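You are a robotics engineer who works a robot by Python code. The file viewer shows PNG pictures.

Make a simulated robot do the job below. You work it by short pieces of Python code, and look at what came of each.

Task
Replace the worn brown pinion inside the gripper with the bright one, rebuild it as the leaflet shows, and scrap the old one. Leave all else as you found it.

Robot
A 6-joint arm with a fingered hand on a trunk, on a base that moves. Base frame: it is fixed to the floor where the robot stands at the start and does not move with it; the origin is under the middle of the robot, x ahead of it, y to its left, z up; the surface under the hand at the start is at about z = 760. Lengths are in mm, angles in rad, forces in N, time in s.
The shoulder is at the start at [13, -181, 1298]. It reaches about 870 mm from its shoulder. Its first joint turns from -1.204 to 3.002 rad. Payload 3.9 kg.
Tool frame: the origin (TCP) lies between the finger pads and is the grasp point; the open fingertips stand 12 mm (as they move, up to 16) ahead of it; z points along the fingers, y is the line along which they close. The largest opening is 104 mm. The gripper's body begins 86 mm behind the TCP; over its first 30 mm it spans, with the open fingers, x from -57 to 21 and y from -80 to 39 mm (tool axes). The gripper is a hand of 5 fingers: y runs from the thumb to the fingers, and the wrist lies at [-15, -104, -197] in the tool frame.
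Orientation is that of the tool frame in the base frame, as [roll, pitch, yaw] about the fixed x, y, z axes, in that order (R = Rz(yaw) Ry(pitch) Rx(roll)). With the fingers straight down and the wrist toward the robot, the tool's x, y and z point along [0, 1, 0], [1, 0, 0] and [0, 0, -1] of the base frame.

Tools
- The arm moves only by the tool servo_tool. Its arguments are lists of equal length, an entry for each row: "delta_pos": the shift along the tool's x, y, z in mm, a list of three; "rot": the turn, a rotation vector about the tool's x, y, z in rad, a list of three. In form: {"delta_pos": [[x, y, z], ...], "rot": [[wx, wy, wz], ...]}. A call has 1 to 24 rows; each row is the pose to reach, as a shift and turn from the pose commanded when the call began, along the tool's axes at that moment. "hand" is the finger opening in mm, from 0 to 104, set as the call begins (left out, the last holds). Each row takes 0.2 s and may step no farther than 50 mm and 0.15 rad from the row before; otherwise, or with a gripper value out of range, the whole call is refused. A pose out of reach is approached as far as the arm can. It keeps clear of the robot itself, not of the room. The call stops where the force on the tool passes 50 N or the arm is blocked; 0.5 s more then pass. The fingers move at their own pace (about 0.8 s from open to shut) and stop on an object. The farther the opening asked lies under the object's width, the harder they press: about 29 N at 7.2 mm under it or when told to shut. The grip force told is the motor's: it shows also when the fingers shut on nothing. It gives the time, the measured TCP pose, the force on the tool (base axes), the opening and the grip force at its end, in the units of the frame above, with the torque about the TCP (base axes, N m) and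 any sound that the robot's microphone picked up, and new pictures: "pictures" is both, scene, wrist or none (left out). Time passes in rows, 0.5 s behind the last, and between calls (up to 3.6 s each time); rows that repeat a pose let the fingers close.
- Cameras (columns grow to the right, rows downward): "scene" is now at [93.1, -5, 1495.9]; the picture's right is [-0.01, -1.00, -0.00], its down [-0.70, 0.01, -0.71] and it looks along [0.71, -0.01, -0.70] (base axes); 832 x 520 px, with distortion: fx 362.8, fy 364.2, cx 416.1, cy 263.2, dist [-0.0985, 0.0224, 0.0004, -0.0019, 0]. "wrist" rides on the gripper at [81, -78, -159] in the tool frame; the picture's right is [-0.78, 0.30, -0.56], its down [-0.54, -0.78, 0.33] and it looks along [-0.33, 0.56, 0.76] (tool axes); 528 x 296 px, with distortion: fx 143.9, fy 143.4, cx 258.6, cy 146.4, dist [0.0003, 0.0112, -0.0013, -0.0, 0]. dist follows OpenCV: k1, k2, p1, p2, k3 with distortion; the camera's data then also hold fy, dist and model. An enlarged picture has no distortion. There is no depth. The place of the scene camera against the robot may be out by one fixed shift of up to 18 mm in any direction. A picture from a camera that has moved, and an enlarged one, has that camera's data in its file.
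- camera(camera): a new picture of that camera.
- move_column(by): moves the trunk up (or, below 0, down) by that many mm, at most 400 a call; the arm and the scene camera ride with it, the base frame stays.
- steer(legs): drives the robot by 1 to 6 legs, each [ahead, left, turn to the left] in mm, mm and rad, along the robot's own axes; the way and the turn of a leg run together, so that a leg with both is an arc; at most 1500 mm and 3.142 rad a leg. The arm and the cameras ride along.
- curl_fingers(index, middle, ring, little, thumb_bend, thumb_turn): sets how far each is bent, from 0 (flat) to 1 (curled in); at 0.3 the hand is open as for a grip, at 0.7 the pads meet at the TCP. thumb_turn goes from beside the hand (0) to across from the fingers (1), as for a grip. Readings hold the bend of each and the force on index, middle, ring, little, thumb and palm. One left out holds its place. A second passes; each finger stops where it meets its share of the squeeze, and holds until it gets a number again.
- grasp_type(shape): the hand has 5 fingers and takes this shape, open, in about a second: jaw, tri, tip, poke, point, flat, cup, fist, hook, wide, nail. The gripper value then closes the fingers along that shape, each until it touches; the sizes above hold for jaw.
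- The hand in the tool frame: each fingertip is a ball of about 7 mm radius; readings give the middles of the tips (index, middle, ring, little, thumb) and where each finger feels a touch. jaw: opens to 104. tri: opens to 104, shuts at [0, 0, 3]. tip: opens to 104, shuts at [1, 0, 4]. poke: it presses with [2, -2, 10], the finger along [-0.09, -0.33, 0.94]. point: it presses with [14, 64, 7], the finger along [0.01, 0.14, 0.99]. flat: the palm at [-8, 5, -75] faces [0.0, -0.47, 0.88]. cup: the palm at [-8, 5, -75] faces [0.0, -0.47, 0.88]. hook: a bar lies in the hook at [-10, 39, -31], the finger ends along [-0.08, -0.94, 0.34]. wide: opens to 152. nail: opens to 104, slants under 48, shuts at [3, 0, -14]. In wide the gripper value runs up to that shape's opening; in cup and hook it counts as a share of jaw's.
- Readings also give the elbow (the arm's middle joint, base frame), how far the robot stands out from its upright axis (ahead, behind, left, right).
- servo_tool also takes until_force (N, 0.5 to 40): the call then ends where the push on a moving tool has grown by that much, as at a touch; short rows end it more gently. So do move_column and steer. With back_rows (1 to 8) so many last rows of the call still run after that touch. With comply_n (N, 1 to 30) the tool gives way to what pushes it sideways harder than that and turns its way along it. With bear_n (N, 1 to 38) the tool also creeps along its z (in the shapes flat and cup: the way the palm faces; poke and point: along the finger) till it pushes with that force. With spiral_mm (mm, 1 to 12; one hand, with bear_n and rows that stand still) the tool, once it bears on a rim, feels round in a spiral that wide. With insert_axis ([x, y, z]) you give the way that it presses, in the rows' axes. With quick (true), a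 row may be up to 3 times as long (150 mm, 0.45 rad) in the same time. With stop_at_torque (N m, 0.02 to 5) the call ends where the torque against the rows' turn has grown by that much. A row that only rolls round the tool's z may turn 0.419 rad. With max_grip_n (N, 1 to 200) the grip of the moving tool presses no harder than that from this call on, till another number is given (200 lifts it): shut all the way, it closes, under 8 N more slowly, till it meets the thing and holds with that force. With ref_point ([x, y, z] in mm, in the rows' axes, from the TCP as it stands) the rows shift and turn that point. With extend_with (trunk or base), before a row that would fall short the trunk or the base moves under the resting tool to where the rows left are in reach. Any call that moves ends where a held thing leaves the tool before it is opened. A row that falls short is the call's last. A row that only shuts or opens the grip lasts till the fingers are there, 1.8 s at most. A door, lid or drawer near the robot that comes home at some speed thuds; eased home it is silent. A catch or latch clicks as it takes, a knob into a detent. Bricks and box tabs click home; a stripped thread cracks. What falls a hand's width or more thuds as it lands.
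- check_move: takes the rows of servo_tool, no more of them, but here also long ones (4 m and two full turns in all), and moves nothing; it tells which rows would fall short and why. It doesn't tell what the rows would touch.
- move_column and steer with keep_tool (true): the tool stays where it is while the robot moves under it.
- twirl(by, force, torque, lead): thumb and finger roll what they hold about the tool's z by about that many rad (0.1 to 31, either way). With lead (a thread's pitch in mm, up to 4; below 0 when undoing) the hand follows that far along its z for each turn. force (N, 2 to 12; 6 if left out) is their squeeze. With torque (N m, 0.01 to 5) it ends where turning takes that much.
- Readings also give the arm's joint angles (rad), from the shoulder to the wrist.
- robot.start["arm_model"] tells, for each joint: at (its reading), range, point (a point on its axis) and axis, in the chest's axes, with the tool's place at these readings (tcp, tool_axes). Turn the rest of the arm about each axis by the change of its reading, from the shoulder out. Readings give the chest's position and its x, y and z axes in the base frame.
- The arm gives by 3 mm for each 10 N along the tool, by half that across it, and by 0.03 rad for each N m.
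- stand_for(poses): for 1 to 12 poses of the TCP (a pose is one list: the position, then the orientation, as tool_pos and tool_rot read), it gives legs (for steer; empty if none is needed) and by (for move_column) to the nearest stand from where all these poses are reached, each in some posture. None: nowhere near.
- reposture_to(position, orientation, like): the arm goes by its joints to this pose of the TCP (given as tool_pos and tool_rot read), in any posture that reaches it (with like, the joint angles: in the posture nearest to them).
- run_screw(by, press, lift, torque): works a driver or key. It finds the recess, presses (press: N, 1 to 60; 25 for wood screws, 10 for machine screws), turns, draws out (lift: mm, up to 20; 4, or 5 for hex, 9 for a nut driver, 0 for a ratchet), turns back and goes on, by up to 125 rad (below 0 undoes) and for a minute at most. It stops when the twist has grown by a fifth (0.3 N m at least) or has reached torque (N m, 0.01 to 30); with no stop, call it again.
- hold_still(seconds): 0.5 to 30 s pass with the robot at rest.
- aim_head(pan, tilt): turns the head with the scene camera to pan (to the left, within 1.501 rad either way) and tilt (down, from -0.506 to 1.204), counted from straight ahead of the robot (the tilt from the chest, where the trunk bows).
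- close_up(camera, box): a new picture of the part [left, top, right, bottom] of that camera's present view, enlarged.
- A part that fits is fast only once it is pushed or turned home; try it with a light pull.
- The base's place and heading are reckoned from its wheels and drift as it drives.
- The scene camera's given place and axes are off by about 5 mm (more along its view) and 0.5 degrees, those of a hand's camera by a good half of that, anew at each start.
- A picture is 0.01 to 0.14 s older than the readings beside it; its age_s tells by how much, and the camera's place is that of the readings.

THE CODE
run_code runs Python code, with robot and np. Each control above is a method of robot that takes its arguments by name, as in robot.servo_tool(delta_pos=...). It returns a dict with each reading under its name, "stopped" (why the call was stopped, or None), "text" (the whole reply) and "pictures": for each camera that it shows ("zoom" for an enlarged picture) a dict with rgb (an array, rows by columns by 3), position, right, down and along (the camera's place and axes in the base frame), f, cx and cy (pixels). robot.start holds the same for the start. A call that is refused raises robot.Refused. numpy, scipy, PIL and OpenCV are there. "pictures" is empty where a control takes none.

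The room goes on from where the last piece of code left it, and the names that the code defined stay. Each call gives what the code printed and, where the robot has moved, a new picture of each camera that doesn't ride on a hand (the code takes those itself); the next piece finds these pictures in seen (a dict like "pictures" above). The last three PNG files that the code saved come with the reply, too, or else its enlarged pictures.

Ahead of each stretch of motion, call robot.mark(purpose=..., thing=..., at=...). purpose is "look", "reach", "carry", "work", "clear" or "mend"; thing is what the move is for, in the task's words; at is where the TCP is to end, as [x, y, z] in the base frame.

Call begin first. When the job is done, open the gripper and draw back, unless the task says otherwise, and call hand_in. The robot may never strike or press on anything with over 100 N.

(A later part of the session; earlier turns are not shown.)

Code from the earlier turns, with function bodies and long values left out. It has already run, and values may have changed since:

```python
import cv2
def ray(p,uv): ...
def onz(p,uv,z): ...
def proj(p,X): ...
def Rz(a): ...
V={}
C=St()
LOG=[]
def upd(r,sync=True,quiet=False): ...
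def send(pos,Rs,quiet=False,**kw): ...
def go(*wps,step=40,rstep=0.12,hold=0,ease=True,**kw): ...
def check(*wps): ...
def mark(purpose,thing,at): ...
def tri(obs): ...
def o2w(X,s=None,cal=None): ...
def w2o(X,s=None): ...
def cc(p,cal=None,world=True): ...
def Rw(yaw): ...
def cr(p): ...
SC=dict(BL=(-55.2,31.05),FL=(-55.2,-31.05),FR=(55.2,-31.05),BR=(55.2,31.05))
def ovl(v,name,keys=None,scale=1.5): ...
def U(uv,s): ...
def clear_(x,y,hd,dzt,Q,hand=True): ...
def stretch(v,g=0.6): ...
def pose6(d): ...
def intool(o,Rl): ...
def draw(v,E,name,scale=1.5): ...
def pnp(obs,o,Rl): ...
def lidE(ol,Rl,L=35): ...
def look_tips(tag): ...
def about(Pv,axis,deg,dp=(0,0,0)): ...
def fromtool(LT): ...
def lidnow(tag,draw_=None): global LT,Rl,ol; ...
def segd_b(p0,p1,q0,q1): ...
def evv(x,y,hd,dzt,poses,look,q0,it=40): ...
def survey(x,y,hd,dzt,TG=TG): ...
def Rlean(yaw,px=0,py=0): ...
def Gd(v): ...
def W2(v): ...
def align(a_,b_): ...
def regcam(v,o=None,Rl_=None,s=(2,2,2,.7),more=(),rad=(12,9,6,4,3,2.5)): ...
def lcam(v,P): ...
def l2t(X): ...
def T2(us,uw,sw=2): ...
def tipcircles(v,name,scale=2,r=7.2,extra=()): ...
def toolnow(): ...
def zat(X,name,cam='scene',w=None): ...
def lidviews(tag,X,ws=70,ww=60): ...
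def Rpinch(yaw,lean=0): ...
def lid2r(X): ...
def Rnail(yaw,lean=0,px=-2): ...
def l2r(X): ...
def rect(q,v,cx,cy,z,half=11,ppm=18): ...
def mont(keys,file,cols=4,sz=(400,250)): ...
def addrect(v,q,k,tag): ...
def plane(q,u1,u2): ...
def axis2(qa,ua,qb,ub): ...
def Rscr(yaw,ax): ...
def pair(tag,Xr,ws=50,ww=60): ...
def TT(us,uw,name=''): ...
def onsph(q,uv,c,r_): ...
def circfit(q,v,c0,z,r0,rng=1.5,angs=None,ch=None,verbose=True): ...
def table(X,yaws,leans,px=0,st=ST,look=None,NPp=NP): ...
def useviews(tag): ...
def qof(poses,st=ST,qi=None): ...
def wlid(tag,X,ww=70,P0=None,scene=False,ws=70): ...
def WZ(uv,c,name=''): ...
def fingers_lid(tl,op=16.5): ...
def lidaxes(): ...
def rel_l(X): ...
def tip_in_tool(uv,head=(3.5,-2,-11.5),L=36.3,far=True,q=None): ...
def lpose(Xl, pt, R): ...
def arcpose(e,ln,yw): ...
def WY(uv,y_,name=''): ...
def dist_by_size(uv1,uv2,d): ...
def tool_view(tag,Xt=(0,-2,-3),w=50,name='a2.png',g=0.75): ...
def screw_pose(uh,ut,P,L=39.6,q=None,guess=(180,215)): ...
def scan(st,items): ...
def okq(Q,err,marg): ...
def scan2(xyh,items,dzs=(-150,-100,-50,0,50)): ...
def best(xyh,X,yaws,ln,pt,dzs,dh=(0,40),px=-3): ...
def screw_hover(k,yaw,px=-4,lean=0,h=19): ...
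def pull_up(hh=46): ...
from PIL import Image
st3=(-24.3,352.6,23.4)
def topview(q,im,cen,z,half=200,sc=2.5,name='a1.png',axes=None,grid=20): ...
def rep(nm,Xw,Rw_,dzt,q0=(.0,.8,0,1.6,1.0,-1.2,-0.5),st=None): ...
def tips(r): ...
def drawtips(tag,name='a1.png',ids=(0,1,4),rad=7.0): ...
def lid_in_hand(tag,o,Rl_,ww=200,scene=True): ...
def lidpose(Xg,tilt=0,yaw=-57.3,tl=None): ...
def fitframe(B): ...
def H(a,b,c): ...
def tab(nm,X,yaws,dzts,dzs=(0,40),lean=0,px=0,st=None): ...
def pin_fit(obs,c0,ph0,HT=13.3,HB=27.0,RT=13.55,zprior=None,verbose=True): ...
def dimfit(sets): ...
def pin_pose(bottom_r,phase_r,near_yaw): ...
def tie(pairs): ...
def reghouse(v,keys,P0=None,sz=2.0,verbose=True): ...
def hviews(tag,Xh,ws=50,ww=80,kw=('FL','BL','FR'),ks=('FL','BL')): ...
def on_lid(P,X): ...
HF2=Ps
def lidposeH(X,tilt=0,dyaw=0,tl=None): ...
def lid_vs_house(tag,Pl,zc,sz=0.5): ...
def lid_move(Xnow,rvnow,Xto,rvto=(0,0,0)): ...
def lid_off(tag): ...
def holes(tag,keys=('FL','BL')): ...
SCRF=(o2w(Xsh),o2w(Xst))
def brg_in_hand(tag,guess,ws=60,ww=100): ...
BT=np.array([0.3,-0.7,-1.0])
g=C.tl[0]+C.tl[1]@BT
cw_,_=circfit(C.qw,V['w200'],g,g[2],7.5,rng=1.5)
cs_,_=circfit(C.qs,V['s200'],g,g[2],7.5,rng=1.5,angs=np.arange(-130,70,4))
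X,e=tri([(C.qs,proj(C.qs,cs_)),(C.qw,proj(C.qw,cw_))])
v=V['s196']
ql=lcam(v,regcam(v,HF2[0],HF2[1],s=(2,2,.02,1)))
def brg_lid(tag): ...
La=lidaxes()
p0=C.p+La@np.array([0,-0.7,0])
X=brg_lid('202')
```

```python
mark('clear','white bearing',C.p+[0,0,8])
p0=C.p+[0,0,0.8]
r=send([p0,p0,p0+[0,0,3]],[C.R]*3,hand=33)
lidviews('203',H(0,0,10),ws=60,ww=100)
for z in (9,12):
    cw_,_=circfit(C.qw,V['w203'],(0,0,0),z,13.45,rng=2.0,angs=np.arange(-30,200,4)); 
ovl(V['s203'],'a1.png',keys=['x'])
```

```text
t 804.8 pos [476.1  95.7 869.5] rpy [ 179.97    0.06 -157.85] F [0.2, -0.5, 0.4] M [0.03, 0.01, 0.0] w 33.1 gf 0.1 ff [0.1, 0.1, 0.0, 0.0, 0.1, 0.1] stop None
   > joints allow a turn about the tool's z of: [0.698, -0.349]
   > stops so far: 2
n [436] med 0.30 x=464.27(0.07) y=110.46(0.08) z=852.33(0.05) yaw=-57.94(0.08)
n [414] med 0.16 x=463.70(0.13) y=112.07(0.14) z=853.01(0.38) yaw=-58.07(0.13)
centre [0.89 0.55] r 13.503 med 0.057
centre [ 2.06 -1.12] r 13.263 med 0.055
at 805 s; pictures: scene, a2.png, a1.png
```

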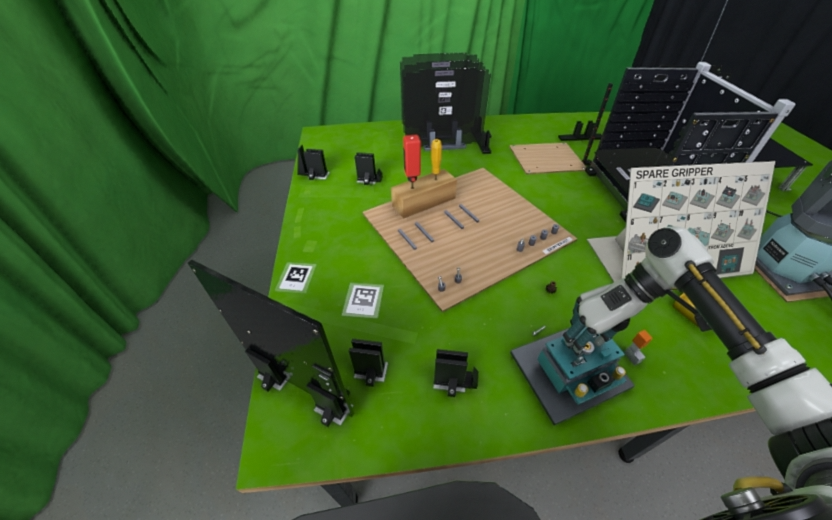

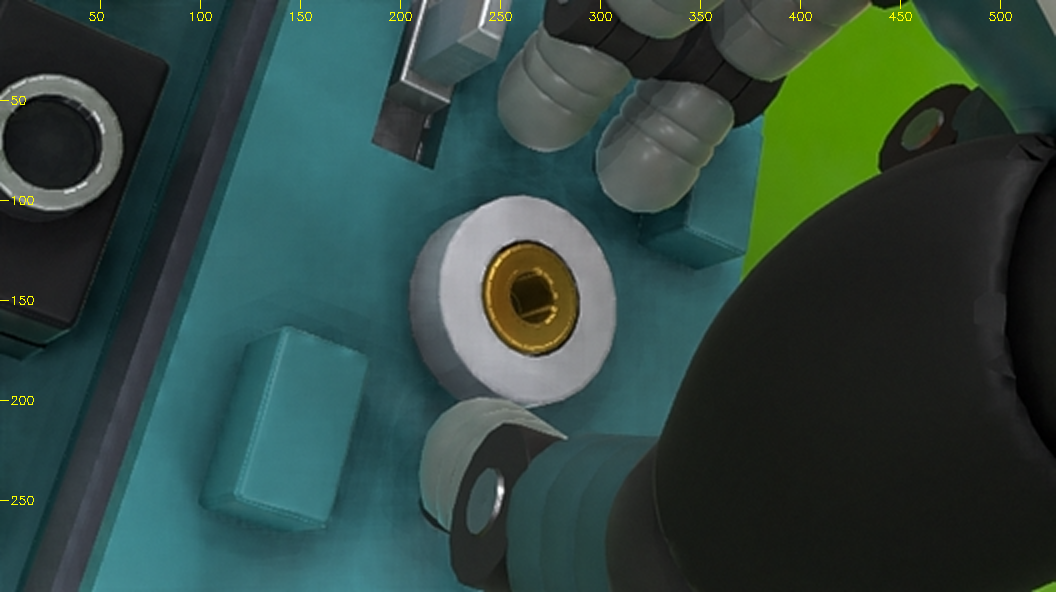

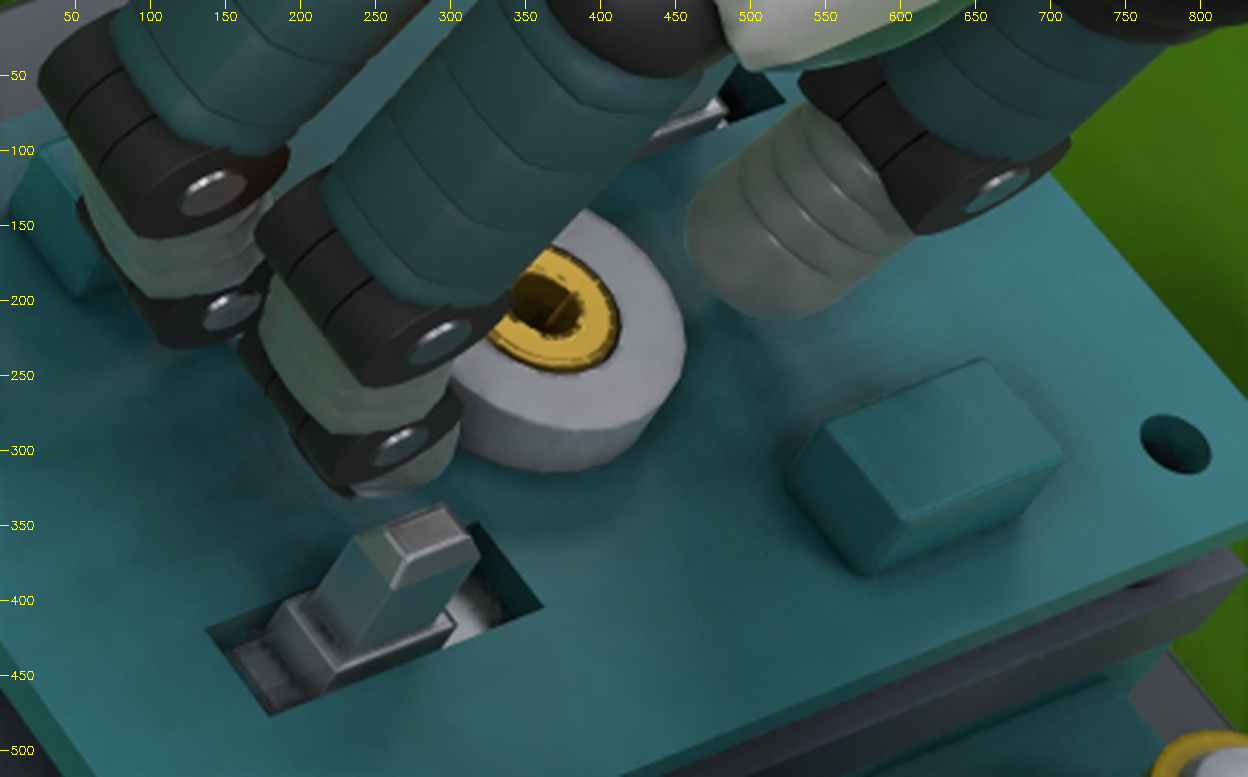

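```python
cw_,_=circfit(C.qw,V['w203'],(0.8,0.4,0),9,13.45,rng=1.0,angs=np.arange(-30,200,4)); cs_,_=circfit(C.qs,V['s203'],(0.8,0.4,0),9,13.45,rng=1.2,angs=np.arange(-130,40,4))
X,e=tri([(C.qs,proj(C.qs,cs_)),(C.qw,proj(C.qw,cw_))]); print('top',X,e)
ks=[k for k in V if V[k].get('cam')=='wrist'][:24]; print(ks)
def thumbs(keys,name='a1.png',W_=310,cols=4):
    ims=[]
    for k in keys:
        im=cv2.resize(V[k]['rgb'],(W_,int(W_*0.57))); cv2.putText(im,k,(4,14),0,.5,(255,255,0),1); ims.append(im)
    while len(ims)%cols: ims.append(ims[0]*0)
    Image.fromarray(np.vstack([np.hstack(ims[i:i+cols]) for i in range(0,len(ims),cols)])).save(name)
thumbs(ks)
```

```text
centre [0.89 0.55] r 13.504 med 0.056
centre [0.43 0.16] r 13.514 med 0.032
top [0.76 0.5  8.66] 0.20971845952927734
['w1', 'w1f', 'whand1', 'whand1t', 'wh1', 'wc1', 'wt1', 'w2', 'w3', 'w4', 'w6', 'w7', 'w8', 'w10', 'w10b', 'w11', 'w12', 'w13', 'w14', 'w15', 'w16', 'w17', 'w18', 'w19']
at 805 s; pictures: a1.png
```

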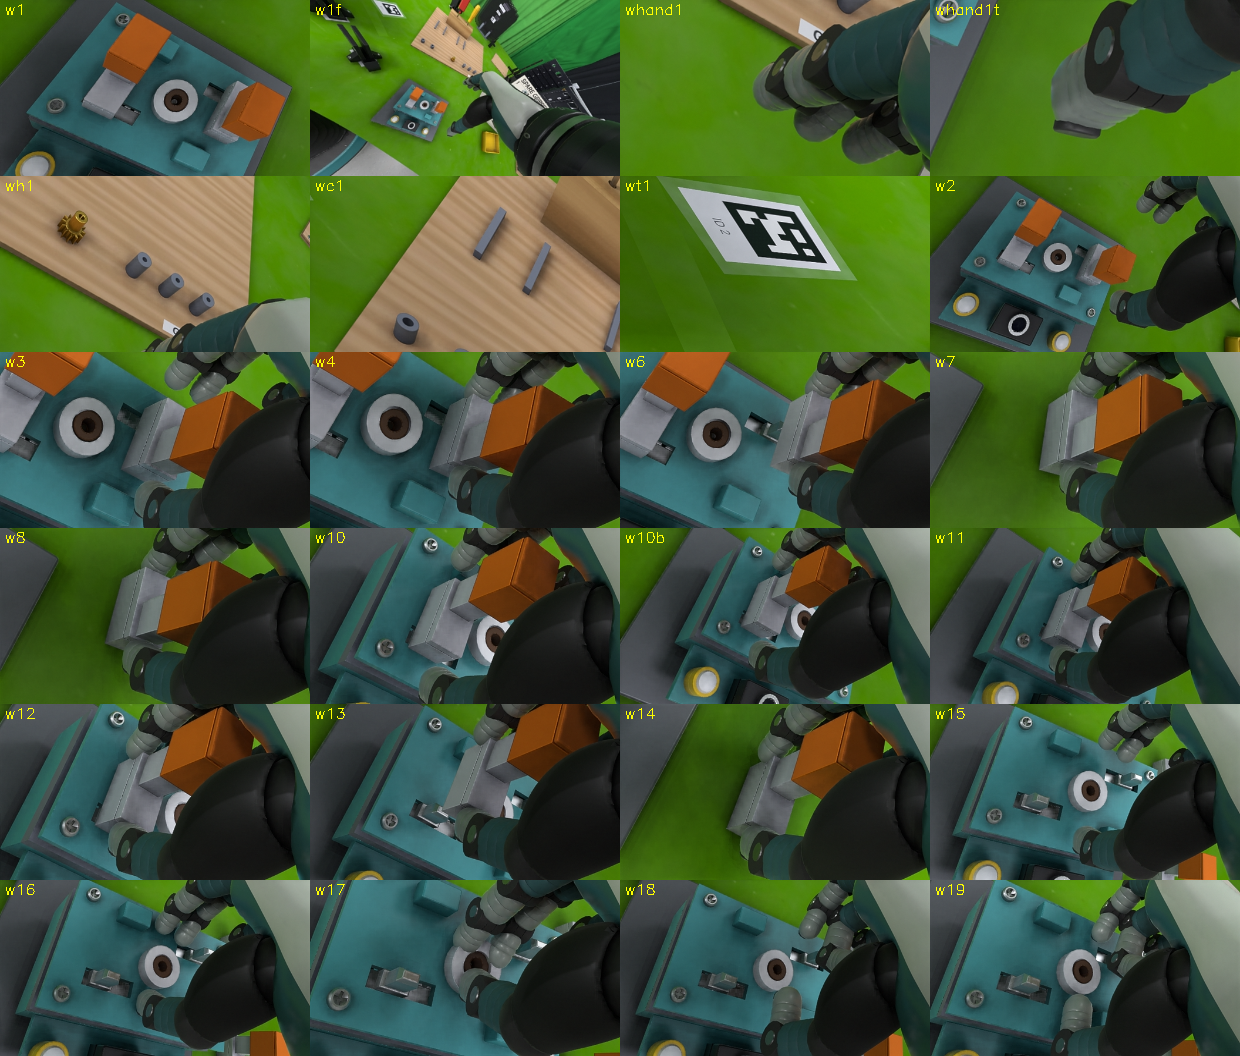

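```python
def Rside(th,lean):
    """tool z toward world heading th, pitched down by (90-lean); tool +x up"""
    t=np.radians(th); l=np.radians(lean); h=np.array([np.cos(t),np.sin(t),0.])
    z=h*np.sin(l)+np.array([0,0,-1.])*np.cos(l); x=h*np.cos(l)+np.array([0,0,1.])*np.sin(l); return np.array([x,np.cross(z,x),z]).T
print(Rside(136,0).round(2),Rlean(136).round(2))
rng_=np.random.default_rng(0)
res=[]
for k in ('FL','BL','BR','FR'):
    for dzt in (-90,-32,48):
        ths=np.arange(-180,180,15); 
        for lean in (90,75):
            X=H(*SC[k],24); ps=[]; qi=[]
            for th in ths:
                R=Rside(th,lean)
                for q5,q6,q7 in ((0,-1,0),(1.5,-1,-1.5),(-1.5,-1,1.5),(1.5,1,0),(-1.5,1,0),(0,1,1.5),(0,1,-1.5),(2.5,-1,-1)):
                    ps.append((X-R@np.array([3.5,-1.5,-12.]),R)); qi.append([0,.6,0,1.6,q5,q6,q7])
            Q,err,marg,sv,vis,el=evv(*st3,dzt,ps,[H(*SC[k],5)]*len(ps),np.array(qi,float),it=50)
            ok=okq(Q,err,marg)&(sv>25)
            for i in np.where(ok)[0]:
                th=ths[i//8]; key=(k,dzt,lean,int(th),tuple(np.round(Q[i],1)))
                if any(r_[:4]==key[:4] and np.abs(np.array(r_[4])-Q[i]).max()<.3 for r_ in res): continue
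                cl=clear_(*st3,dzt,Q[i],hand=False); cl.pop('grip',None)
                res.append((*key,int(sv[i]),int(vis[i]),min(list(cl.values())+[99])))
import collections
d_=collections.defaultdict(list)
for r_ in res:
    if r_[7]>15 and r_[4][5]<0: d_[r_[:3]].append('%d(s%d v%d)'%(r_[3],r_[5],r_[6]))
for k_,v_ in d_.items(): print(k_,' '.join(v_))
```

```text
[[-0.72  0.69  0.  ]
 [ 0.69  0.72  0.  ]
 [ 0.    0.   -1.  ]] [[-0.72  0.69  0.  ]
 [ 0.69  0.72  0.  ]
 [ 0.    0.   -1.  ]]
('FL', -90, 90) 75(s48 v32) 135(s59 v32)
('FL', -90, 75) 30(s55 v36) 135(s54 v36) 150(s60 v36)
('FL', -32, 90) 120(s56 v32) 135(s42 v32)
('FL', -32, 75) 30(s53 v36) 45(s50 v36) 75(s47 v36) 120(s57 v36) 135(s55 v36) 150(s46 v36)
('FL', 48, 90) 15(s74 v32) 60(s68 v32) 105(s39 v32)
('FL', 48, 75) 15(s64 v32) 30(s55 v36) 45(s51 v36) 105(s57 v36) 120(s44 v36)
('BL', -90, 90) 75(s51 v32) 120(s60 v32) 135(s53 v32)
('BL', -90, 75) 0(s78 v12) 15(s61 v13) 45(s39 v36) 60(s46 v36) 75(s31 v36) 120(s54 v36) 135(s58 v36) 150(s53 v36)
('BL', -32, 90) 15(s70 v32) 30(s61 v32) 105(s60 v32) 120(s47 v32)
('BL', -32, 75) 45(s36 v36) 60(s38 v36) 105(s60 v36) 120(s58 v36) 135(s46 v36)
('BL', 48, 90) 15(s70 v32) 30(s64 v32) 90(s51 v32)
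('BL', 48, 75) 15(s61 v28) 30(s48 v34) 45(s42 v36) 60(s45 v36) 90(s64 v36) 105(s52 v36) 120(s27 v36)
('BR', -90, 90) 60(s49 v32) 105(s41 v32)
('BR', -90, 75) 30(s52 v36) 45(s42 v36) 105(s45 v36) 120(s33 v36)
('BR', -32, 90) 60(s55 v32)
('BR', -32, 75) 30(s43 v36) 45(s38 v36) 60(s40 v36) 105(s36 v36)
('BR', 48, 90) 15(s60 v32)
('BR', 48, 75) 15(s53 v16) 30(s42 v36)
('FR', -90, 90) 60(s45 v32)
('FR', -90, 75) 120(s40 v36)
('FR', -32, 90) -30(s92 v22) 60(s57 v32)
('FR', -32, 75) 15(s64 v24) 60(s45 v36) 105(s42 v36)
('FR', 48, 90) -30(s69 v24)
('FR', 48, 75) -30(s84 v17) 15(s57 v28) 30(s49 v36) 60(s53 v36) 90(s35 v36)
at 805 s; pictures: none, as the robot has not moved
```

```python
def side_scan(k,ths,leans,dzts,st=None,cmin=10,plus=False):
    st=st3 if st is None else st; out={}
    for dzt in dzts:
        for lean in leans:
            X=H(*SC[k],24); ps=[]; qi=[]
            inits=((0,-1,0),(1.5,-1,-1.5),(-1.5,-1,1.5),(1.5,1,0),(-1.5,1,0),(0,1,1.5),(0,1,-1.5),(2.5,-1,-1),(-1.5,-1,-1),(-1.5,-1.5,0))
            for th in ths:
                R=Rside(th,lean)
                if plus: R=Rside(th,lean)@Rz(np.pi)
                for q5,q6,q7 in inits: ps.append((X-R@np.array([3.5,-1.5,-12.]),R)); qi.append([0,.6,0,1.6,q5,q6,q7])
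            Q,err,marg,sv,vis,el=evv(*st,dzt,ps,[H(*SC[k],5)]*len(ps),np.array(qi,float),it=50)
            ok=okq(Q,err,marg)&(sv>22); L=[]
            for j,th in enumerate(ths):
                seen_=[]
                for i in range(j*len(inits),(j+1)*len(inits)):
                    if ok[i] and not any(np.abs(Q[i]-s_).max()<.3 for s_ in seen_):
                        seen_.append(Q[i]); cl=clear_(*st,dzt,Q[i],hand=False); cl.pop('grip',None); c_=min(list(cl.values())+[99])
                        if c_>cmin and Q[i][5]<0.3: L.append('%d(s%d v%d c%d q%s)'%(th,sv[i],vis[i],c_,np.round(Q[i][4:],1).tolist())); out[(dzt,lean,int(th))]=Q[i]
            if L: print(k,dzt,lean,' '.join(L))
    return out
o_=side_scan('BL',np.arange(-180,-50,15),(90,75,60,45),(-90,-32,48))
o_=side_scan('FL',np.arange(-90,-20,15),(90,75,60),(-90,-32,48))
o_=side_scan('BR',np.arange(-210,-120,15),(90,75,60),(-90,-32,48))
```

```text
at 805 s; pictures: none, as the robot has not moved
```

```python
def side_raw(k,ths,leans,dzt,st=None,plus=False,h=24):
    st=st3 if st is None else st
    inits=((0,-1,0),(1.5,-1,-1.5),(-1.5,-1,1.5),(1.5,1,0),(-1.5,1,0),(0,1,1.5),(0,1,-1.5),(2.5,-1,-1),(-1.5,-1,-1),(-1.5,-1.5,0),(-2.5,-1,0),(2.5,-1,2))
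    for lean in leans:
        for th in ths:
            R=Rside(th,lean)@(Rz(np.pi) if plus else np.eye(3)); X=H(*SC[k],h)
            Q,err,marg,sv,vis,el=evv(*st,dzt,[(X-R@np.array([3.5,-1.5,-12.]),R)]*len(inits),[H(*SC[k],5)]*len(inits),np.array([[0,.6,0,1.6,*i] for i in inits],float),it=70)
            seen_=[]
            for i in np.where(err<.5)[0]:
                if not any(np.abs(Q[i]-s_).max()<.3 for s_ in seen_):
                    seen_.append(Q[i]); cl=clear_(*st,dzt,Q[i],hand=False); cl.pop('grip',None)
                    print(k,'lean',lean,'th',th,Q[i].round(2),'s%d v%d'%(sv[i],vis[i]),cl)
side_raw('FL',(-60,-45,-30,-15),(85,70),48)
print()
side_raw('BL',(-90,-75,-60),(85,70),48)
```

```text
FL lean 85 th -60 [ 0.3  -0.07  0.    0.62 -1.2  -1.99 -2.42] s52 v23 {'A': -49, 'B': 72, 'table': 55}
FL lean 85 th -45 [ 0.1  -0.08  0.    0.88 -1.41 -1.8  -2.55] s71 v23 {'A': -38, 'B': 78, 'table': 56}
FL lean 85 th -45 [ 0.06 -0.05  0.    1.35  1.64  1.83  0.15] s78 v23 {'A': -38, 'B': 78, 'table': 56}
FL lean 85 th -30 [-0.08 -0.07  0.    1.07 -1.56 -1.57 -2.61] s81 v24 {'A': 3, 'table': 55}
FL lean 85 th -30 [-0.12 -0.07  0.    1.53  1.58  1.57  0.12] s84 v24 {'A': 3, 'table': 55}
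FL lean 85 th -15 [-0.27 -0.04  0.    1.67  1.56  1.31  0.12] s79 v27 {'A': 44, 'table': 56}
FL lean 85 th -15 [-0.23 -0.02  0.    1.22 -1.67 -1.33 -2.6 ] s84 v27 {'A': 44, 'table': 56}
FL lean 70 th -60 [ 0.21 -0.07  0.    0.93 -1.1  -1.97 -2.72] s75 v17 {'A': -44, 'B': 79}
FL lean 70 th -45 [ 0.04 -0.1   0.    1.13 -1.28 -1.76 -2.86] s87 v17 {'A': -38, 'B': 83}
FL lean 70 th -45 [ 0.   -0.02  0.    1.57  1.85  1.85 -0.12] s95 v17 {'A': -38, 'B': 83}
FL lean 70 th -30 [-0.13 -0.09  0.    1.3  -1.39 -1.52 -2.95] s92 v19 {'A': 1}
FL lean 70 th -30 [-0.16 -0.02  0.    1.73  1.83  1.6  -0.2 ] s95 v19 {'A': 1}
FL lean 70 th -15 [-0.31  0.02  0.    1.86  1.87  1.35 -0.24] s85 v21 {'A': 42}
FL lean 70 th -15 [-0.28 -0.05  0.    1.43 -1.45 -1.26 -2.98] s88 v21 {'A': 42}

BL lean 85 th -60 [ 0.62 -0.01  0.    0.47  1.9   2.    0.52] s8 v6 {'A': -28, 'B': 52, 'table': 55}
BL lean 70 th -60 [ 0.47 -0.09  0.    0.56 -1.05 -1.93 -2.6 ] s46 v16 {'A': -12, 'B': 60}
at 805 s; pictures: none, as the robot has not moved
```

```python
cand=[k for k in V if V[k].get('cam')=='scene' and k[1:].isdigit() and 100<=int(k[1:])<=146]
print(cand); thumbs(cand[-32:],W_=310)
side_raw('FR',(55,65,75),(88,),-32)
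```

```text
['s100', 's101', 's102', 's103', 's104', 's105', 's106', 's107', 's108', 's109', 's111', 's112', 's113', 's114', 's115', 's116', 's117', 's119', 's120', 's123', 's124', 's126', 's127', 's128', 's129', 's130', 's131', 's132', 's133', 's134', 's135', 's136', 's137', 's138', 's139', 's140', 's141', 's142', 's143', 's144', 's145', 's146']
FR lean 88 th 55 [-0.7   0.84  0.    1.69  1.11  0.64  1.28] s31 v33 {'table': 52}
FR lean 88 th 55 [-0.64  0.97  0.    1.31 -2.26 -0.79 -1.38] s56 v33 {'table': 52}
FR lean 88 th 65 [-0.62  0.8   0.    1.49  0.6   0.69  1.74] s33 v33 {'table': 50}
FR lean 88 th 65 [-0.59  1.02  0.    1.23 -2.54 -0.85 -1.12] s55 v33 {'table': 50}
FR lean 88 th 75 [-0.51  0.79  0.    1.25  0.2   0.87  2.09] s42 v33 {'table': 48}
FR lean 88 th 75 [-0.49  1.03  0.    1.13 -2.82 -0.95 -0.89] s54 v33 {'table': 48}
at 805 s; pictures: a1.png
```

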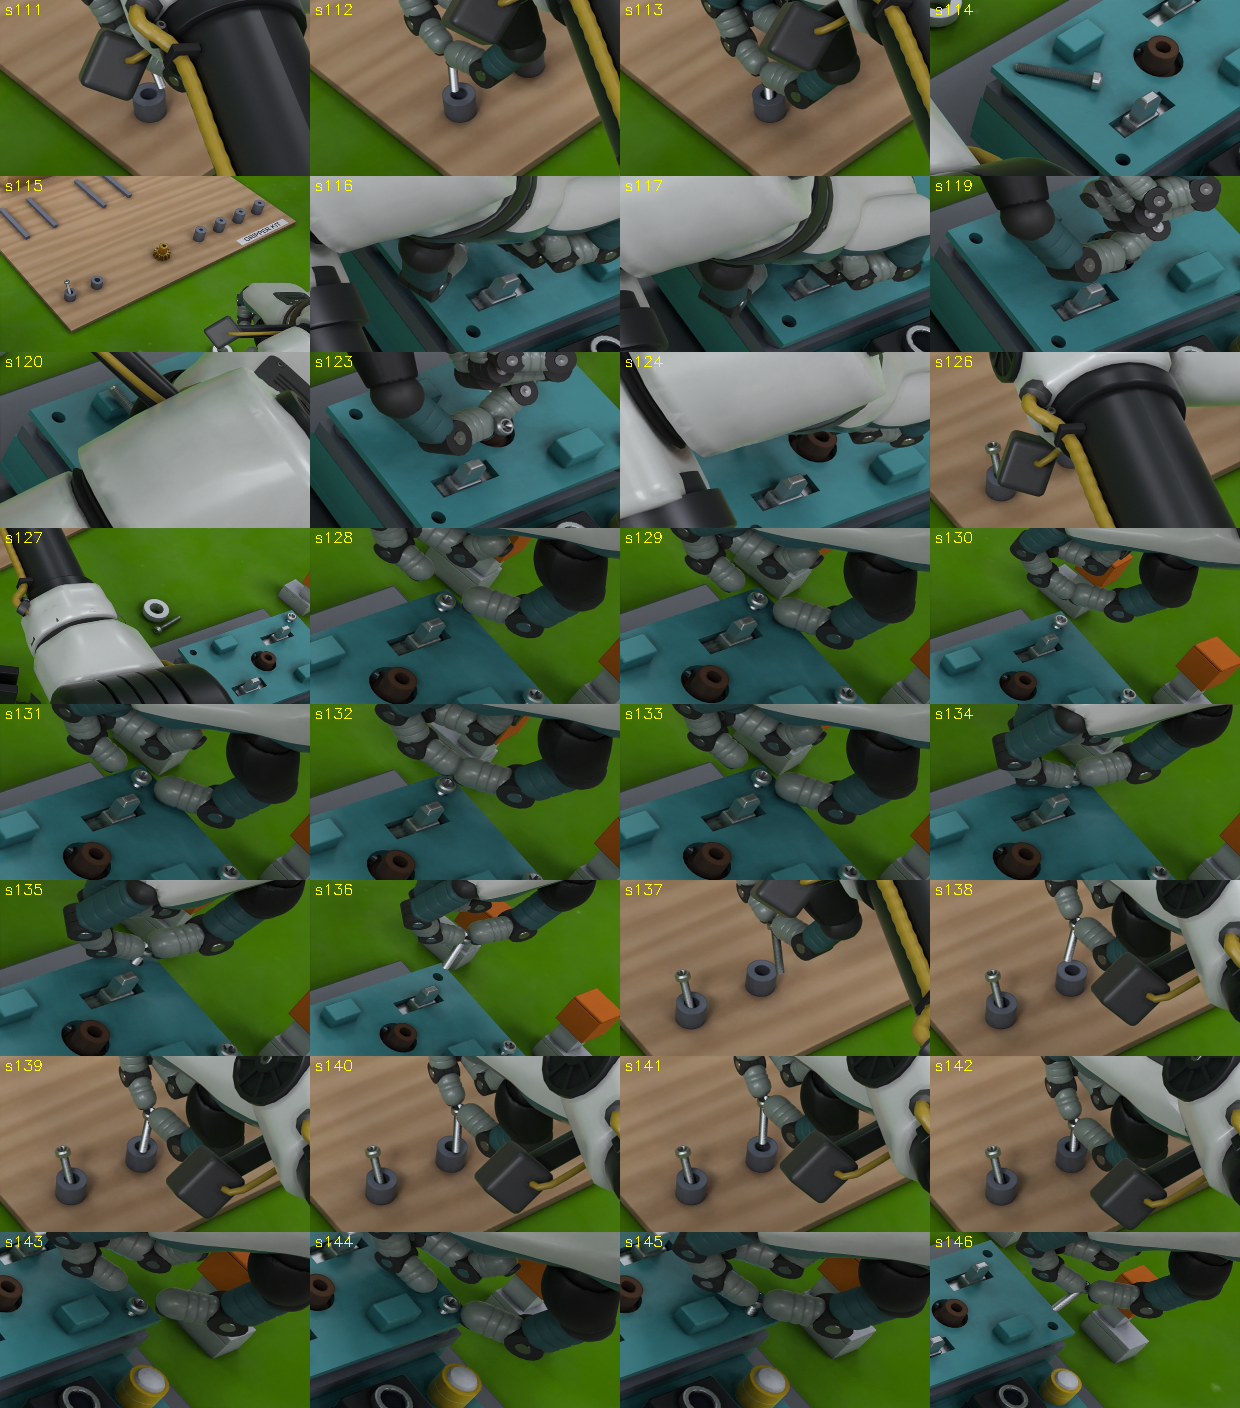

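```python
def toolcam(v):
    p,R=v['tool']; q=cr(v) if v['stand']==C.stand else None
    if q is None:
        keep=C.stand; C.stand=v['stand']; q=cr(v); C.stand=keep
    q['position']=(q['position']-p)@R
    for k in ('right','down','along'): q[k]=q[k]@R
    q.pop('_R',None); return q
def sideview(v,x=3.5,half=50,sc=8):
    q=toolcam(v); n_=int(2*half*sc); u=(np.arange(n_)-n_/2)/sc; A,B=np.meshgrid(-u,u-20)
    X=np.stack([A*0+x,A,B],-1); uv=proj(q,X.reshape(-1,3)).reshape(n_,n_,2).astype(np.float32); out=cv2.remap(stretch(v,.7),uv[...,0],uv[...,1],cv2.INTER_CUBIC)
    for g in range(-half,half+1,10):
        xx=int(n_/2-g*sc); cv2.line(out,(xx,0),(xx,n_),(255,255,0),1) if g==0 else None; cv2.putText(out,str(g),(xx-10,n_-8),0,.45,(255,255,0),1)
    for g in range(-60,31,10):
        yy=int(n_/2+(g+20)*sc); cv2.line(out,(0,yy),(n_,yy),(255,255,0),1); cv2.putText(out,str(g),(4,yy-3),0,.45,(255,255,0),1)
    print('view dir',(np.array([3.5,0,-15])-q['position']).round(0)); return out
Image.fromarray(np.hstack([sideview(V['s144'],x=12.5,sc=7),sideview(V['s134'],x=12.5,sc=7)])).save('a1.png')
for r_ in LOG:
    if abs(r_['time_s']-684)<6: print(r_['time_s'],r_['grip_width'],r_['fingertips'][0],r_['fingertips'][4])
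qs_=cc(V['s197']); qw_=cc(V['w197'])
n1=plane(qs_,U((410,775),1.5),U((1245,468),1.5)); n2=plane(qw_,U((295,2),2),U((127,590),2))
for uv in ((600,706),(1000,558)):
    o,v_=ray(qs_,U(uv,1.5)); t=((qw_['position']-o)@n2)/(v_@n2); X=o+t*v_; print('mat edge',X.round(1),((X-HF2[0])@HF2[1]).round(1))
print([((X-HF2[0])@HF2[1]).round(1) for X in SCRF])
```

```text
view dir [-517.  -51.  639.]
view dir [-393. -405.  618.]
681.4 14.6 [2.7, 13.6, -14.5] [1.7, -15.1, -14.9]
683.1 14.7 [2.7, 13.6, -14.5] [1.7, -15.1, -14.9]
684.4 4.3 [4.6, 6.8, -14.2] [3.0, -11.1, -16.7]
686.3 2.2 [3.9, 6.3, -13.2] [3.0, -11.1, -16.7]
688.7 2.1 [4.4, 6.0, -13.1] [3.1, -10.9, -14.9]
mat edge [524.  183.6 762.2] [-30.4  88.6 -90.1]
mat edge [552.1 139.2 762.2] [ 22.2  88.8 -90.1]
[array([-24.4, 105.4, -86.3]), array([  9.9, 113.9, -89.9])]
at 805 s; pictures: a1.png
```

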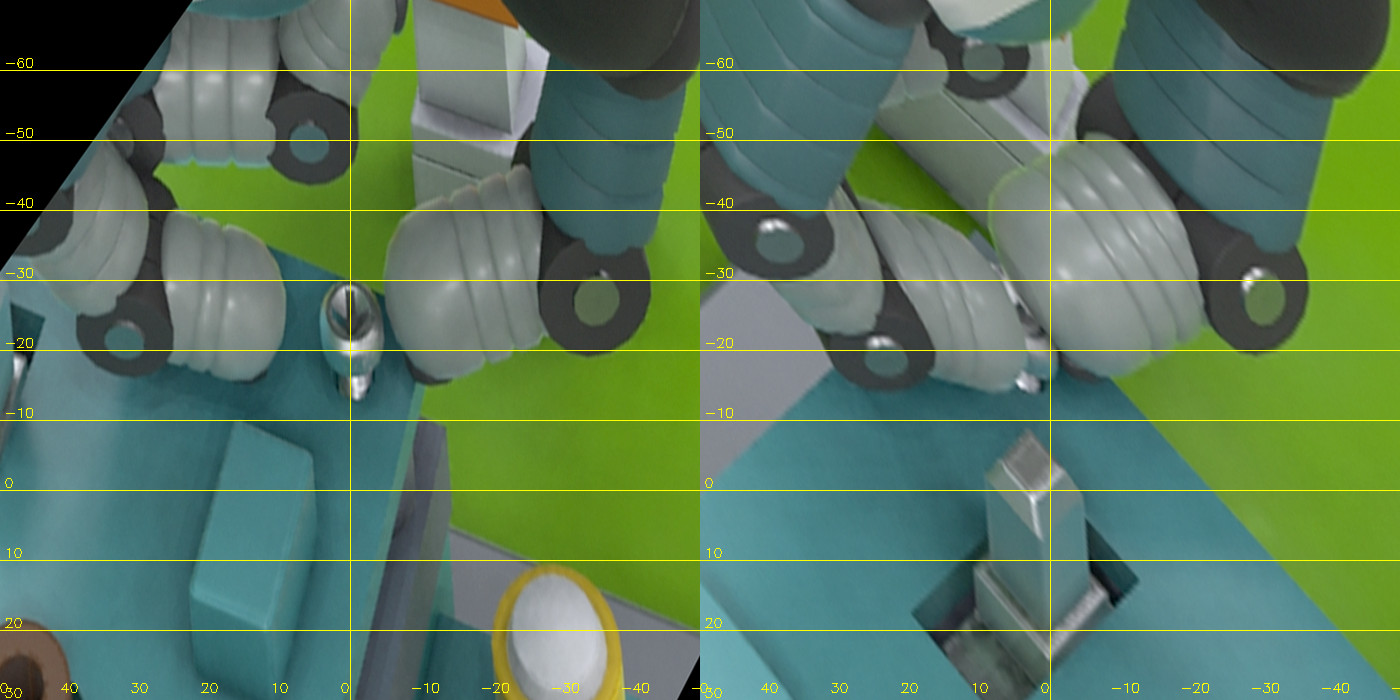

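```python
mid=(SCRF[0]+SCRF[1])/2
tab('e2e',np.r_[mid[:2],753],(210,218,226),(-32,-60,-90,-120),dzs=(0,30))
tab('e2e shifted',np.r_[mid[:2]+[20,18],753],(200,210,218),(-60,-90,-120),dzs=(0,30))
tab('pick',np.r_[mid[:2]+[15,25],753],(110,120,136),(-32,-60,-90,-120),dzs=(0,30))
tab('e2e46',np.r_[mid[:2],753],(46,),(-32,10,48),dzs=(0,30))
for dzt in (-60,-90): side_raw('FR',(55,65,75),(88,),dzt)
print('plus')
for k in ('FL','BL','BR','FR'):
    o_=side_scan(k,np.arange(-120,121,15),(80,),(-32,48),plus=True)
```

```text
e2e -32 210:-- 218:-- 226:--
e2e -60 210:s37/v18/c24 218:s26/v14/c33 226:--
e2e -90 210:s51/v18/c24 218:-- 226:--
e2e -120 210:-- 218:-- 226:--
e2e shifted -60 200:s35/v23/c37 210:s13/v21/c49 218:--
e2e shifted -90 200:s51/v24/c27 210:s40/v20/c36 218:--
e2e shifted -120 200:s60/v25/c6 210:-- 218:--
pick -32 110:s89/v-5/c-20 120:s86/v-13/c-20 136:s82/v6/c-16
pick -60 110:s92/v-7/c-20 120:s89/v-6/c-20 136:s86/v10/c-16
pick -90 110:s85/v-8/c-20 120:s83/v-7/c-20 136:s82/v14/c-16
pick -120 110:s75/v-7/c-20 120:s74/v-9/c-20 136:s73/v14/c-16
e2e46 -32 46:s101/v-30/c-11
e2e46 10 46:s93/v-31/c-11
e2e46 48 46:s83/v-31/c-11
FR lean 88 th 55 [-0.83  1.03  0.    1.82  1.38  0.77  1.14] s36 v33 {'table': 52}
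FR lean 88 th 55 [-0.75  1.08  0.    1.41 -2.07 -0.84 -1.48] s54 v33 {'table': 52}
FR lean 88 th 65 [-0.77  0.97  0.    1.66  0.93  0.73  1.53] s28 v33 {'table': 50}
FR lean 88 th 65 [-0.71  1.13  0.    1.32 -2.33 -0.88 -1.22] s51 v33 {'table': 50}
FR lean 88 th 75 [-0.64  0.91  0.    1.43  0.44  0.82  1.95] s33 v33 {'table': 48}
FR lean 88 th 75 [-0.61  1.14  0.    1.22 -2.62 -0.95 -0.97] s50 v33 {'table': 48}
FR lean 88 th 55 [-1.04  1.35  0.    1.93  1.65  1.07  1.09] s24 v33 {'table': 52}
FR lean 88 th 55 [-0.92  1.25  0.    1.5  -1.82 -0.97 -1.57] s42 v33 {'table': 52}
FR lean 88 th 65 [-1.01  1.3   0.    1.81  1.35  0.98  1.33] s20 v33 {'table': 50}
FR lean 88 th 65 [-0.88  1.3   0.    1.4  -2.05 -0.99 -1.34] s39 v33 {'table': 50}
FR lean 88 th 75 [-0.86  1.16  0.    1.63  0.87  0.88  1.69] s21 v33 {'table': 48}
FR lean 88 th 75 [-0.78  1.3   0.    1.3  -2.35 -1.02 -1.1 ] s40 v33 {'table': 48}
plus
FL -32 80 -75(s83 v19 c27 q[-1.5, -1.0, 0.2]) -60(s64 v10 c66 q[-1.5, -0.8, 0.3]) -45(s50 v2 c99 q[-1.5, -0.6, 0.4]) -30(s46 v-4 c99 q[-1.7, -0.5, 0.8]) -15(s53 v-8 c99 q[-1.9, -0.6, 1.2]) 0(s54 v-9 c99 q[-2.2, -0.6, 1.6]) 15(s46 v-4 c99 q[-2.5, -0.8, 2.0])
FL 48 80 -75(s83 v21 c27 q[-1.7, -1.1, 0.5]) -60(s69 v13 c66 q[-1.7, -0.8, 0.6]) -45(s57 v5 c99 q[-1.9, -0.6, 0.8]) -30(s53 v0 c99 q[-2.1, -0.5, 1.2]) -15(s58 v-4 c99 q[-2.4, -0.5, 1.6]) 0(s66 v-4 c99 q[-2.8, -0.6, 2.0])
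BL -32 80 -45(s44 v3 c45 q[-1.5, -0.6, 0.3]) -30(s33 v-4 c82 q[-1.6, -0.4, 0.6]) -15(s37 v-9 c99 q[-1.9, -0.3, 1.2]) 0(s47 v-12 c99 q[-2.4, -0.4, 1.8])
BL 48 80 -45(s52 v7 c45 q[-1.8, -0.6, 0.7]) -30(s44 v0 c82 q[-2.1, -0.4, 1.1]) -15(s48 v-5 c99 q[-2.5, -0.3, 1.7])
BR -32 80 -75(s79 v13 c25 q[-1.3, -1.0, 0.2]) -60(s62 v1 c69 q[-1.2, -0.8, 0.3]) -45(s45 v-6 c99 q[-1.3, -0.6, 0.5]) -30(s39 v-14 c99 q[-1.6, -0.5, 1.0]) -15(s46 v-18 c99 q[-2.1, -0.5, 1.7]) 0(s49 v-19 c99 q[-2.5, -0.6, 2.2])
BR 48 80 -75(s72 v15 c25 q[-1.5, -1.0, 0.5]) -60(s59 v4 c69 q[-1.5, -0.7, 0.6]) -45(s47 v-1 c99 q[-1.7, -0.5, 0.9]) -30(s44 v-8 c99 q[-2.1, -0.4, 1.4]) -15(s53 v-12 c99 q[-2.7, -0.4, 2.0])
FR -32 80 -120(s95 v42 c19 q[-1.2, -1.7, 0.3]) -105(s101 v35 c11 q[-1.2, -1.5, 0.3]) -90(s95 v22 c25 q[-1.2, -1.3, 0.2]) -75(s82 v9 c67 q[-1.2, -1.1, 0.3]) -60(s66 v1 c99 q[-1.2, -0.9, 0.4]) -45(s54 v-7 c99 q[-1.3, -0.7, 0.7]) -30(s55 v-14 c99 q[-1.6, -0.7, 1.2]) -15(s53 v-17 c99 q[-1.9, -0.7, 1.6]) 0(s43 v-15 c99 q[-2.2, -0.8, 2.0]) 15(s43 v-4 c99 q[-2.7, -1.0, 2.3])
FR 48 80 -120(s66 v41 c21 q[-1.2, -1.6, 0.6]) -105(s82 v35 c11 q[-1.3, -1.5, 0.5]) -90(s84 v24 c25 q[-1.4, -1.2, 0.5]) -75(s76 v12 c67 q[-1.4, -1.0, 0.5]) -60(s62 v3 c99 q[-1.5, -0.8, 0.7]) -45(s53 v-3 c99 q[-1.7, -0.6, 1.0]) -30(s53 v-8 c99 q[-2.1, -0.6, 1.5]) -15(s59 v-11 c99 q[-2.5, -0.6, 1.9])
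at 805 s; pictures: none, as the robot has not moved
```

```python
ud=(SCRF[1]-SCRF[0]); ud/=np.linalg.norm(ud); Pm=SCRF[0]+ud*18.5; print(Pm,((Pm-HF2[0])@HF2[1]).round(1))
Rn=Rw(193); NC=np.array([2.8,-1.6,-14.5])
hov=w2o(np.r_[Pm[:2],760+6.7+16])-Rn@NC
wps=[(w2o(H(0,35,38)),Rw(200)),(w2o(H(-5,100,15)),Rw(195)),(hov+[0,0,25],Rn),(hov,Rn)]
t=check(*wps,(hov-[0,0,18],Rn))
rep('pick',o2w(hov-[0,0,16]),Rlean(193),-32,q0=(.5,.5,0,1,1,-1.6,-1.5))
if 'every row' in t:
    mark('reach','lid screw',hov-[0,0,16])
    r=go((C.p+[0,0,14],),(w2o(H(0,20,42)),Rw(202)),step=25,quiet=True)
    P,X,yw=lid_off('204')
    r=upd(robot.grasp_type(shape='nail'))
    r=go(*wps[1:],step=40,hand=23,max_grip_n=5)
    print(r['fingertips'],r['joint angles'])
    pair('205',w2o(Pm)+[0,0,6],ws=60,ww=100)
```

```text
[554.63 174.75 764.13] [ -6.6 109.9 -88.2]
every row is in reach
pick     -32 err 0.0 marg 0.41 sv 41 vis 24 [ 0.59  0.51  0.    0.86  1.07 -1.59 -1.73] {'grip': 7}
n [550] med 0.59 x=464.07(0.05) y=110.37(0.06) z=852.29(0.02) yaw=-57.94(0.06)
lid off [-0.07 -1.06 -0.  ] yaw 0.01 {'BL': [-0.07, -1.07], 'FL': [-0.07, -1.07], 'FR': [-0.07, -1.06], 'BR': [-0.07, -1.06]}
t 806.8 pos [497.2 107.4 893. ] rpy [ 179.91    0.06 -159.63] F [0.2, 0.8, -0.2] M [0.02, -0.03, -0.04] w 93.1 gf 0.1 ff [0.0, 0.0, 0.1, 0.0, 0.0, 0.1] stop None
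   > stops so far: 2
t 808.9 pos [573.8 159.3 768.4] rpy [ 179.97    0.11 -168.91] F [1.1, 1.1, -0.3] M [0.02, 0.0, -0.03] w 25.3 gf 0.7 ff [0.1, 0.0, 0.0, 0.0, 0.0, 0.0] stop None
   > joints allow a turn about the tool's z of: [4.014, -0.349]
   > stops so far: 2
[[2.6, 18.0, -14.3], [-9.1, -4.5, -47.7], [-25.1, -7.1, -56.4], [-36.0, -8.5, -61.9], [1.8, -20.2, -14.7]] [0.576, 0.518, 0.0, 0.935, 1.073, -1.627, -1.677]
at 809 s; pictures: scene, a1.png, a2.png
```

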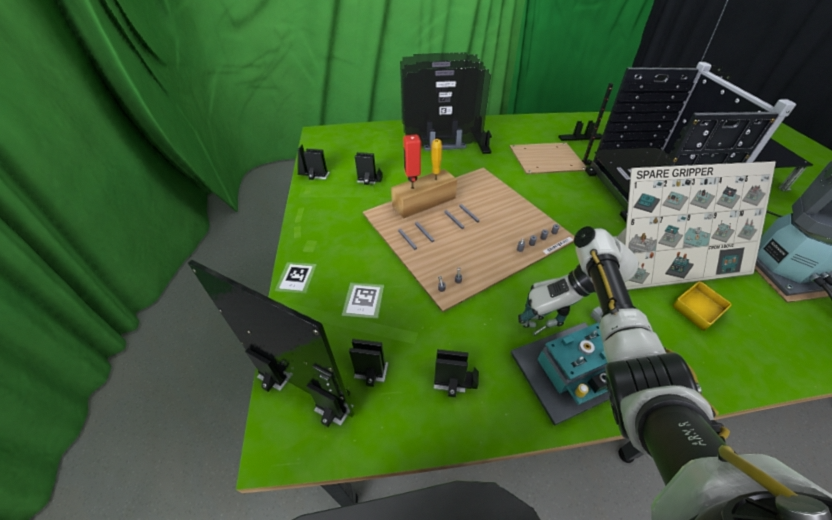

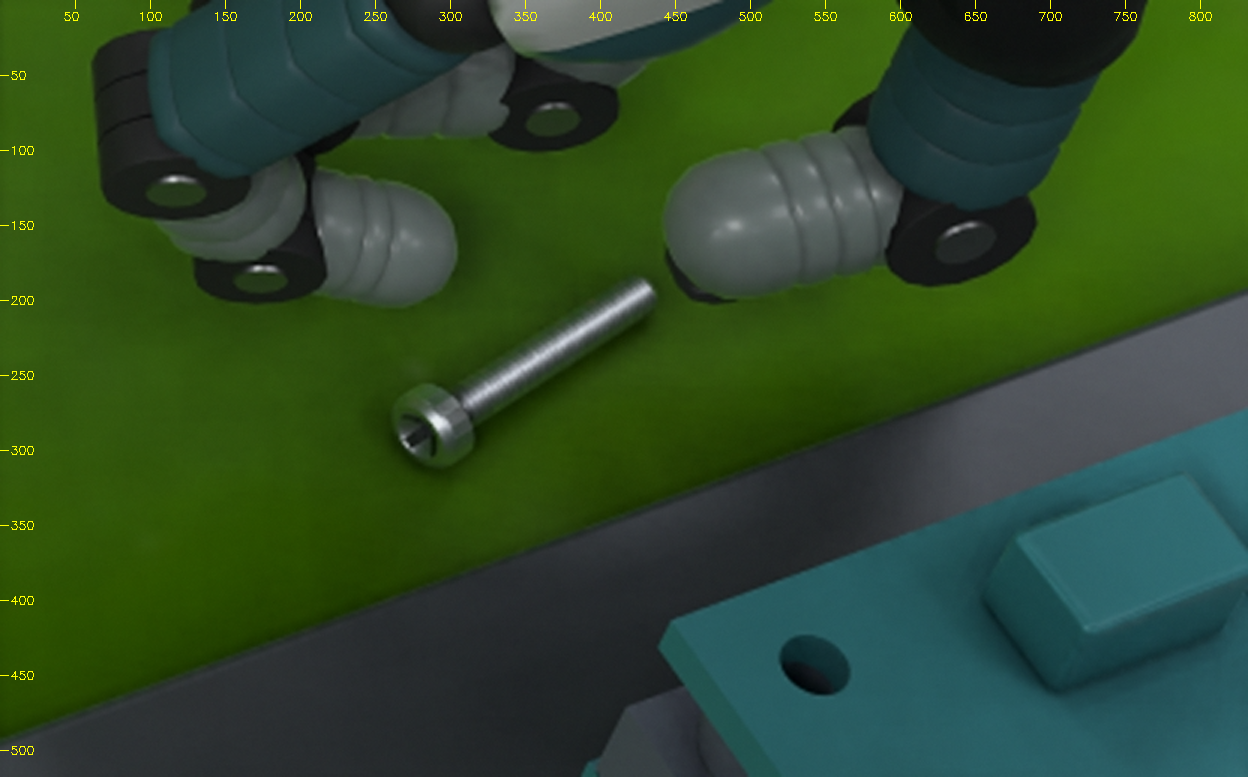

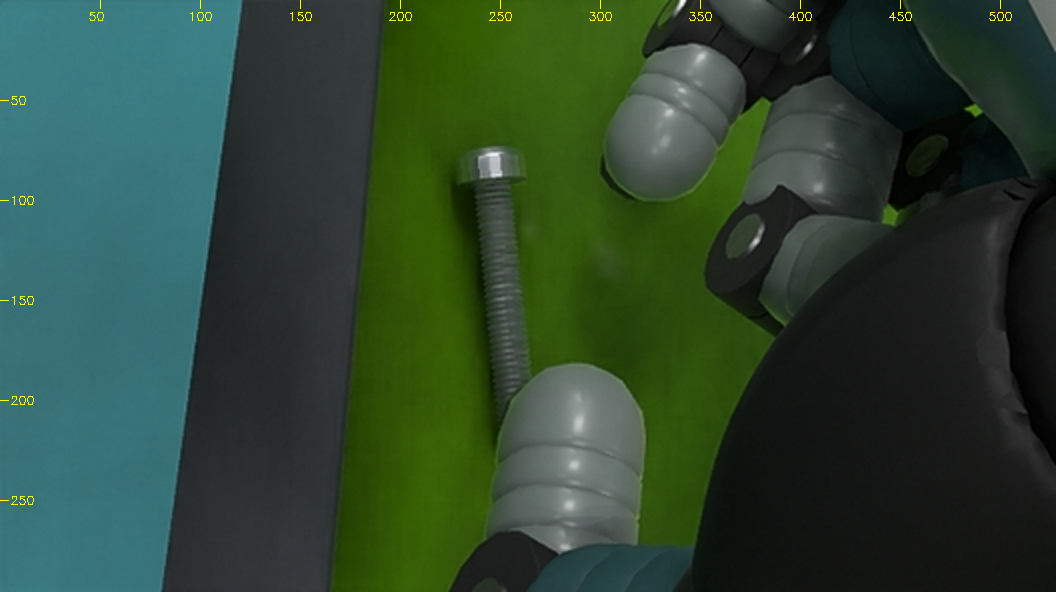

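```python
Xh=TT((435,425),(491,166),'head mid'); Xt=onz(C.qs,U((644,288),1.5),Xh[2]-1.9); print('tip',l2t(Xt))
n2=plane(C.qw,U((491,180),2),U((513,370),2)); o,v_=ray(C.qs,U((644,288),1.5)); Xt2=o+v_*(((C.qw['position']-o)@n2)/(v_@n2)); print('tip2',Xt2,l2t(Xt2))
for uv in ((384,2),(332,590)): print('mat',l2t(onz(C.qw,U(uv,2),Xh[2]+8.5)).round(1))
for uv in ((300,630),(1200,306)): print('mat s',l2t(onz(C.qs,U(uv,1.5),Xh[2]+8.5)).round(1))
XJ=onz(C.qs,U((968,240),1.5),C.tl[0][2]+27); print('IP',l2t(XJ))
Xi=TT((405,245),(660,146),'index ball'); Xth=TT((725,225),(574,428),'thumb ball')
```

```text
head mid [556.7 169.9 765.7] tool [16.1 11.3  0.9] err 0.4
tip [ -1.9  -17.93   2.82]
tip2 [578.63 145.28 765.76] [ -0.68 -17.1    0.91]
mat [40.1 17.8 -7.7]
mat [ 18.  -45.   -7.6]
mat s [47.  35.7 -7.7]
mat s [  8.9 -75.1  -7.6]
IP [ 11.99 -42.24 -26.99]
index ball [567.6 176.8 784.2] tool [  4.1  15.9 -17.6] err 0.6
thumb ball [576.2 141.1 783.5] tool [  2.4 -20.7 -16.9] err 0.2
at 809 s; pictures: none, as the robot has not moved
```

```python
h_=l2t(Xh); u_=np.array([-0.52,-0.854]); Pt=h_[:2]+17.5*u_; d=np.r_[Pt-NC[:2],0]; print(d)
p0=C.p+C.R@d
mark('reach','lid screw',p0-[0,0,15])
r=send([p0-[0,0,3],p0-[0,0,7]],[C.R]*2,hand=27,quiet=True)
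r=send([p0-[0,0,z] for z in (9.5,12,14,15.5,17,18.5)],[C.R]*6,until_force=2.5)
print(r['fingertips'])
pair('206',w2o(Pm)+[0,0,3],ws=50,ww=90)
```

```text
[ 4.25 -2.09  0.  ]
t 812.5 pos [568.4 155.7 753.3] rpy [ 179.97    0.11 -169.02] F [-0.7, -0.5, 1.8] M [0.05, 0.01, 0.02] w 27.3 gf 0.0 ff [1.8, 0.0, 0.0, 0.0, 0.0, 0.1] stop stopped in row 6: the force on the tool changed by as much as was asked; the commanded pose now lies on the row's line, as far along as the tool got
   > touch: [[6.1, 16.3, -6.5], -, -, -, -]
   > joints allow a turn about the tool's z of: [4.014, -0.175]
   > stops so far: 2
   > stopped in row 6: the force on the tool changed by as much as was asked; the commanded pose now lies on the row's line, as far along as the tool got
[[1.4, 20.2, -14.4], [-9.0, -4.0, -47.0], [-25.1, -6.8, -55.5], [-36.0, -8.5, -61.9], [1.9, -20.9, -14.9]]
at 812 s; pictures: scene, a1.png, a2.png
```

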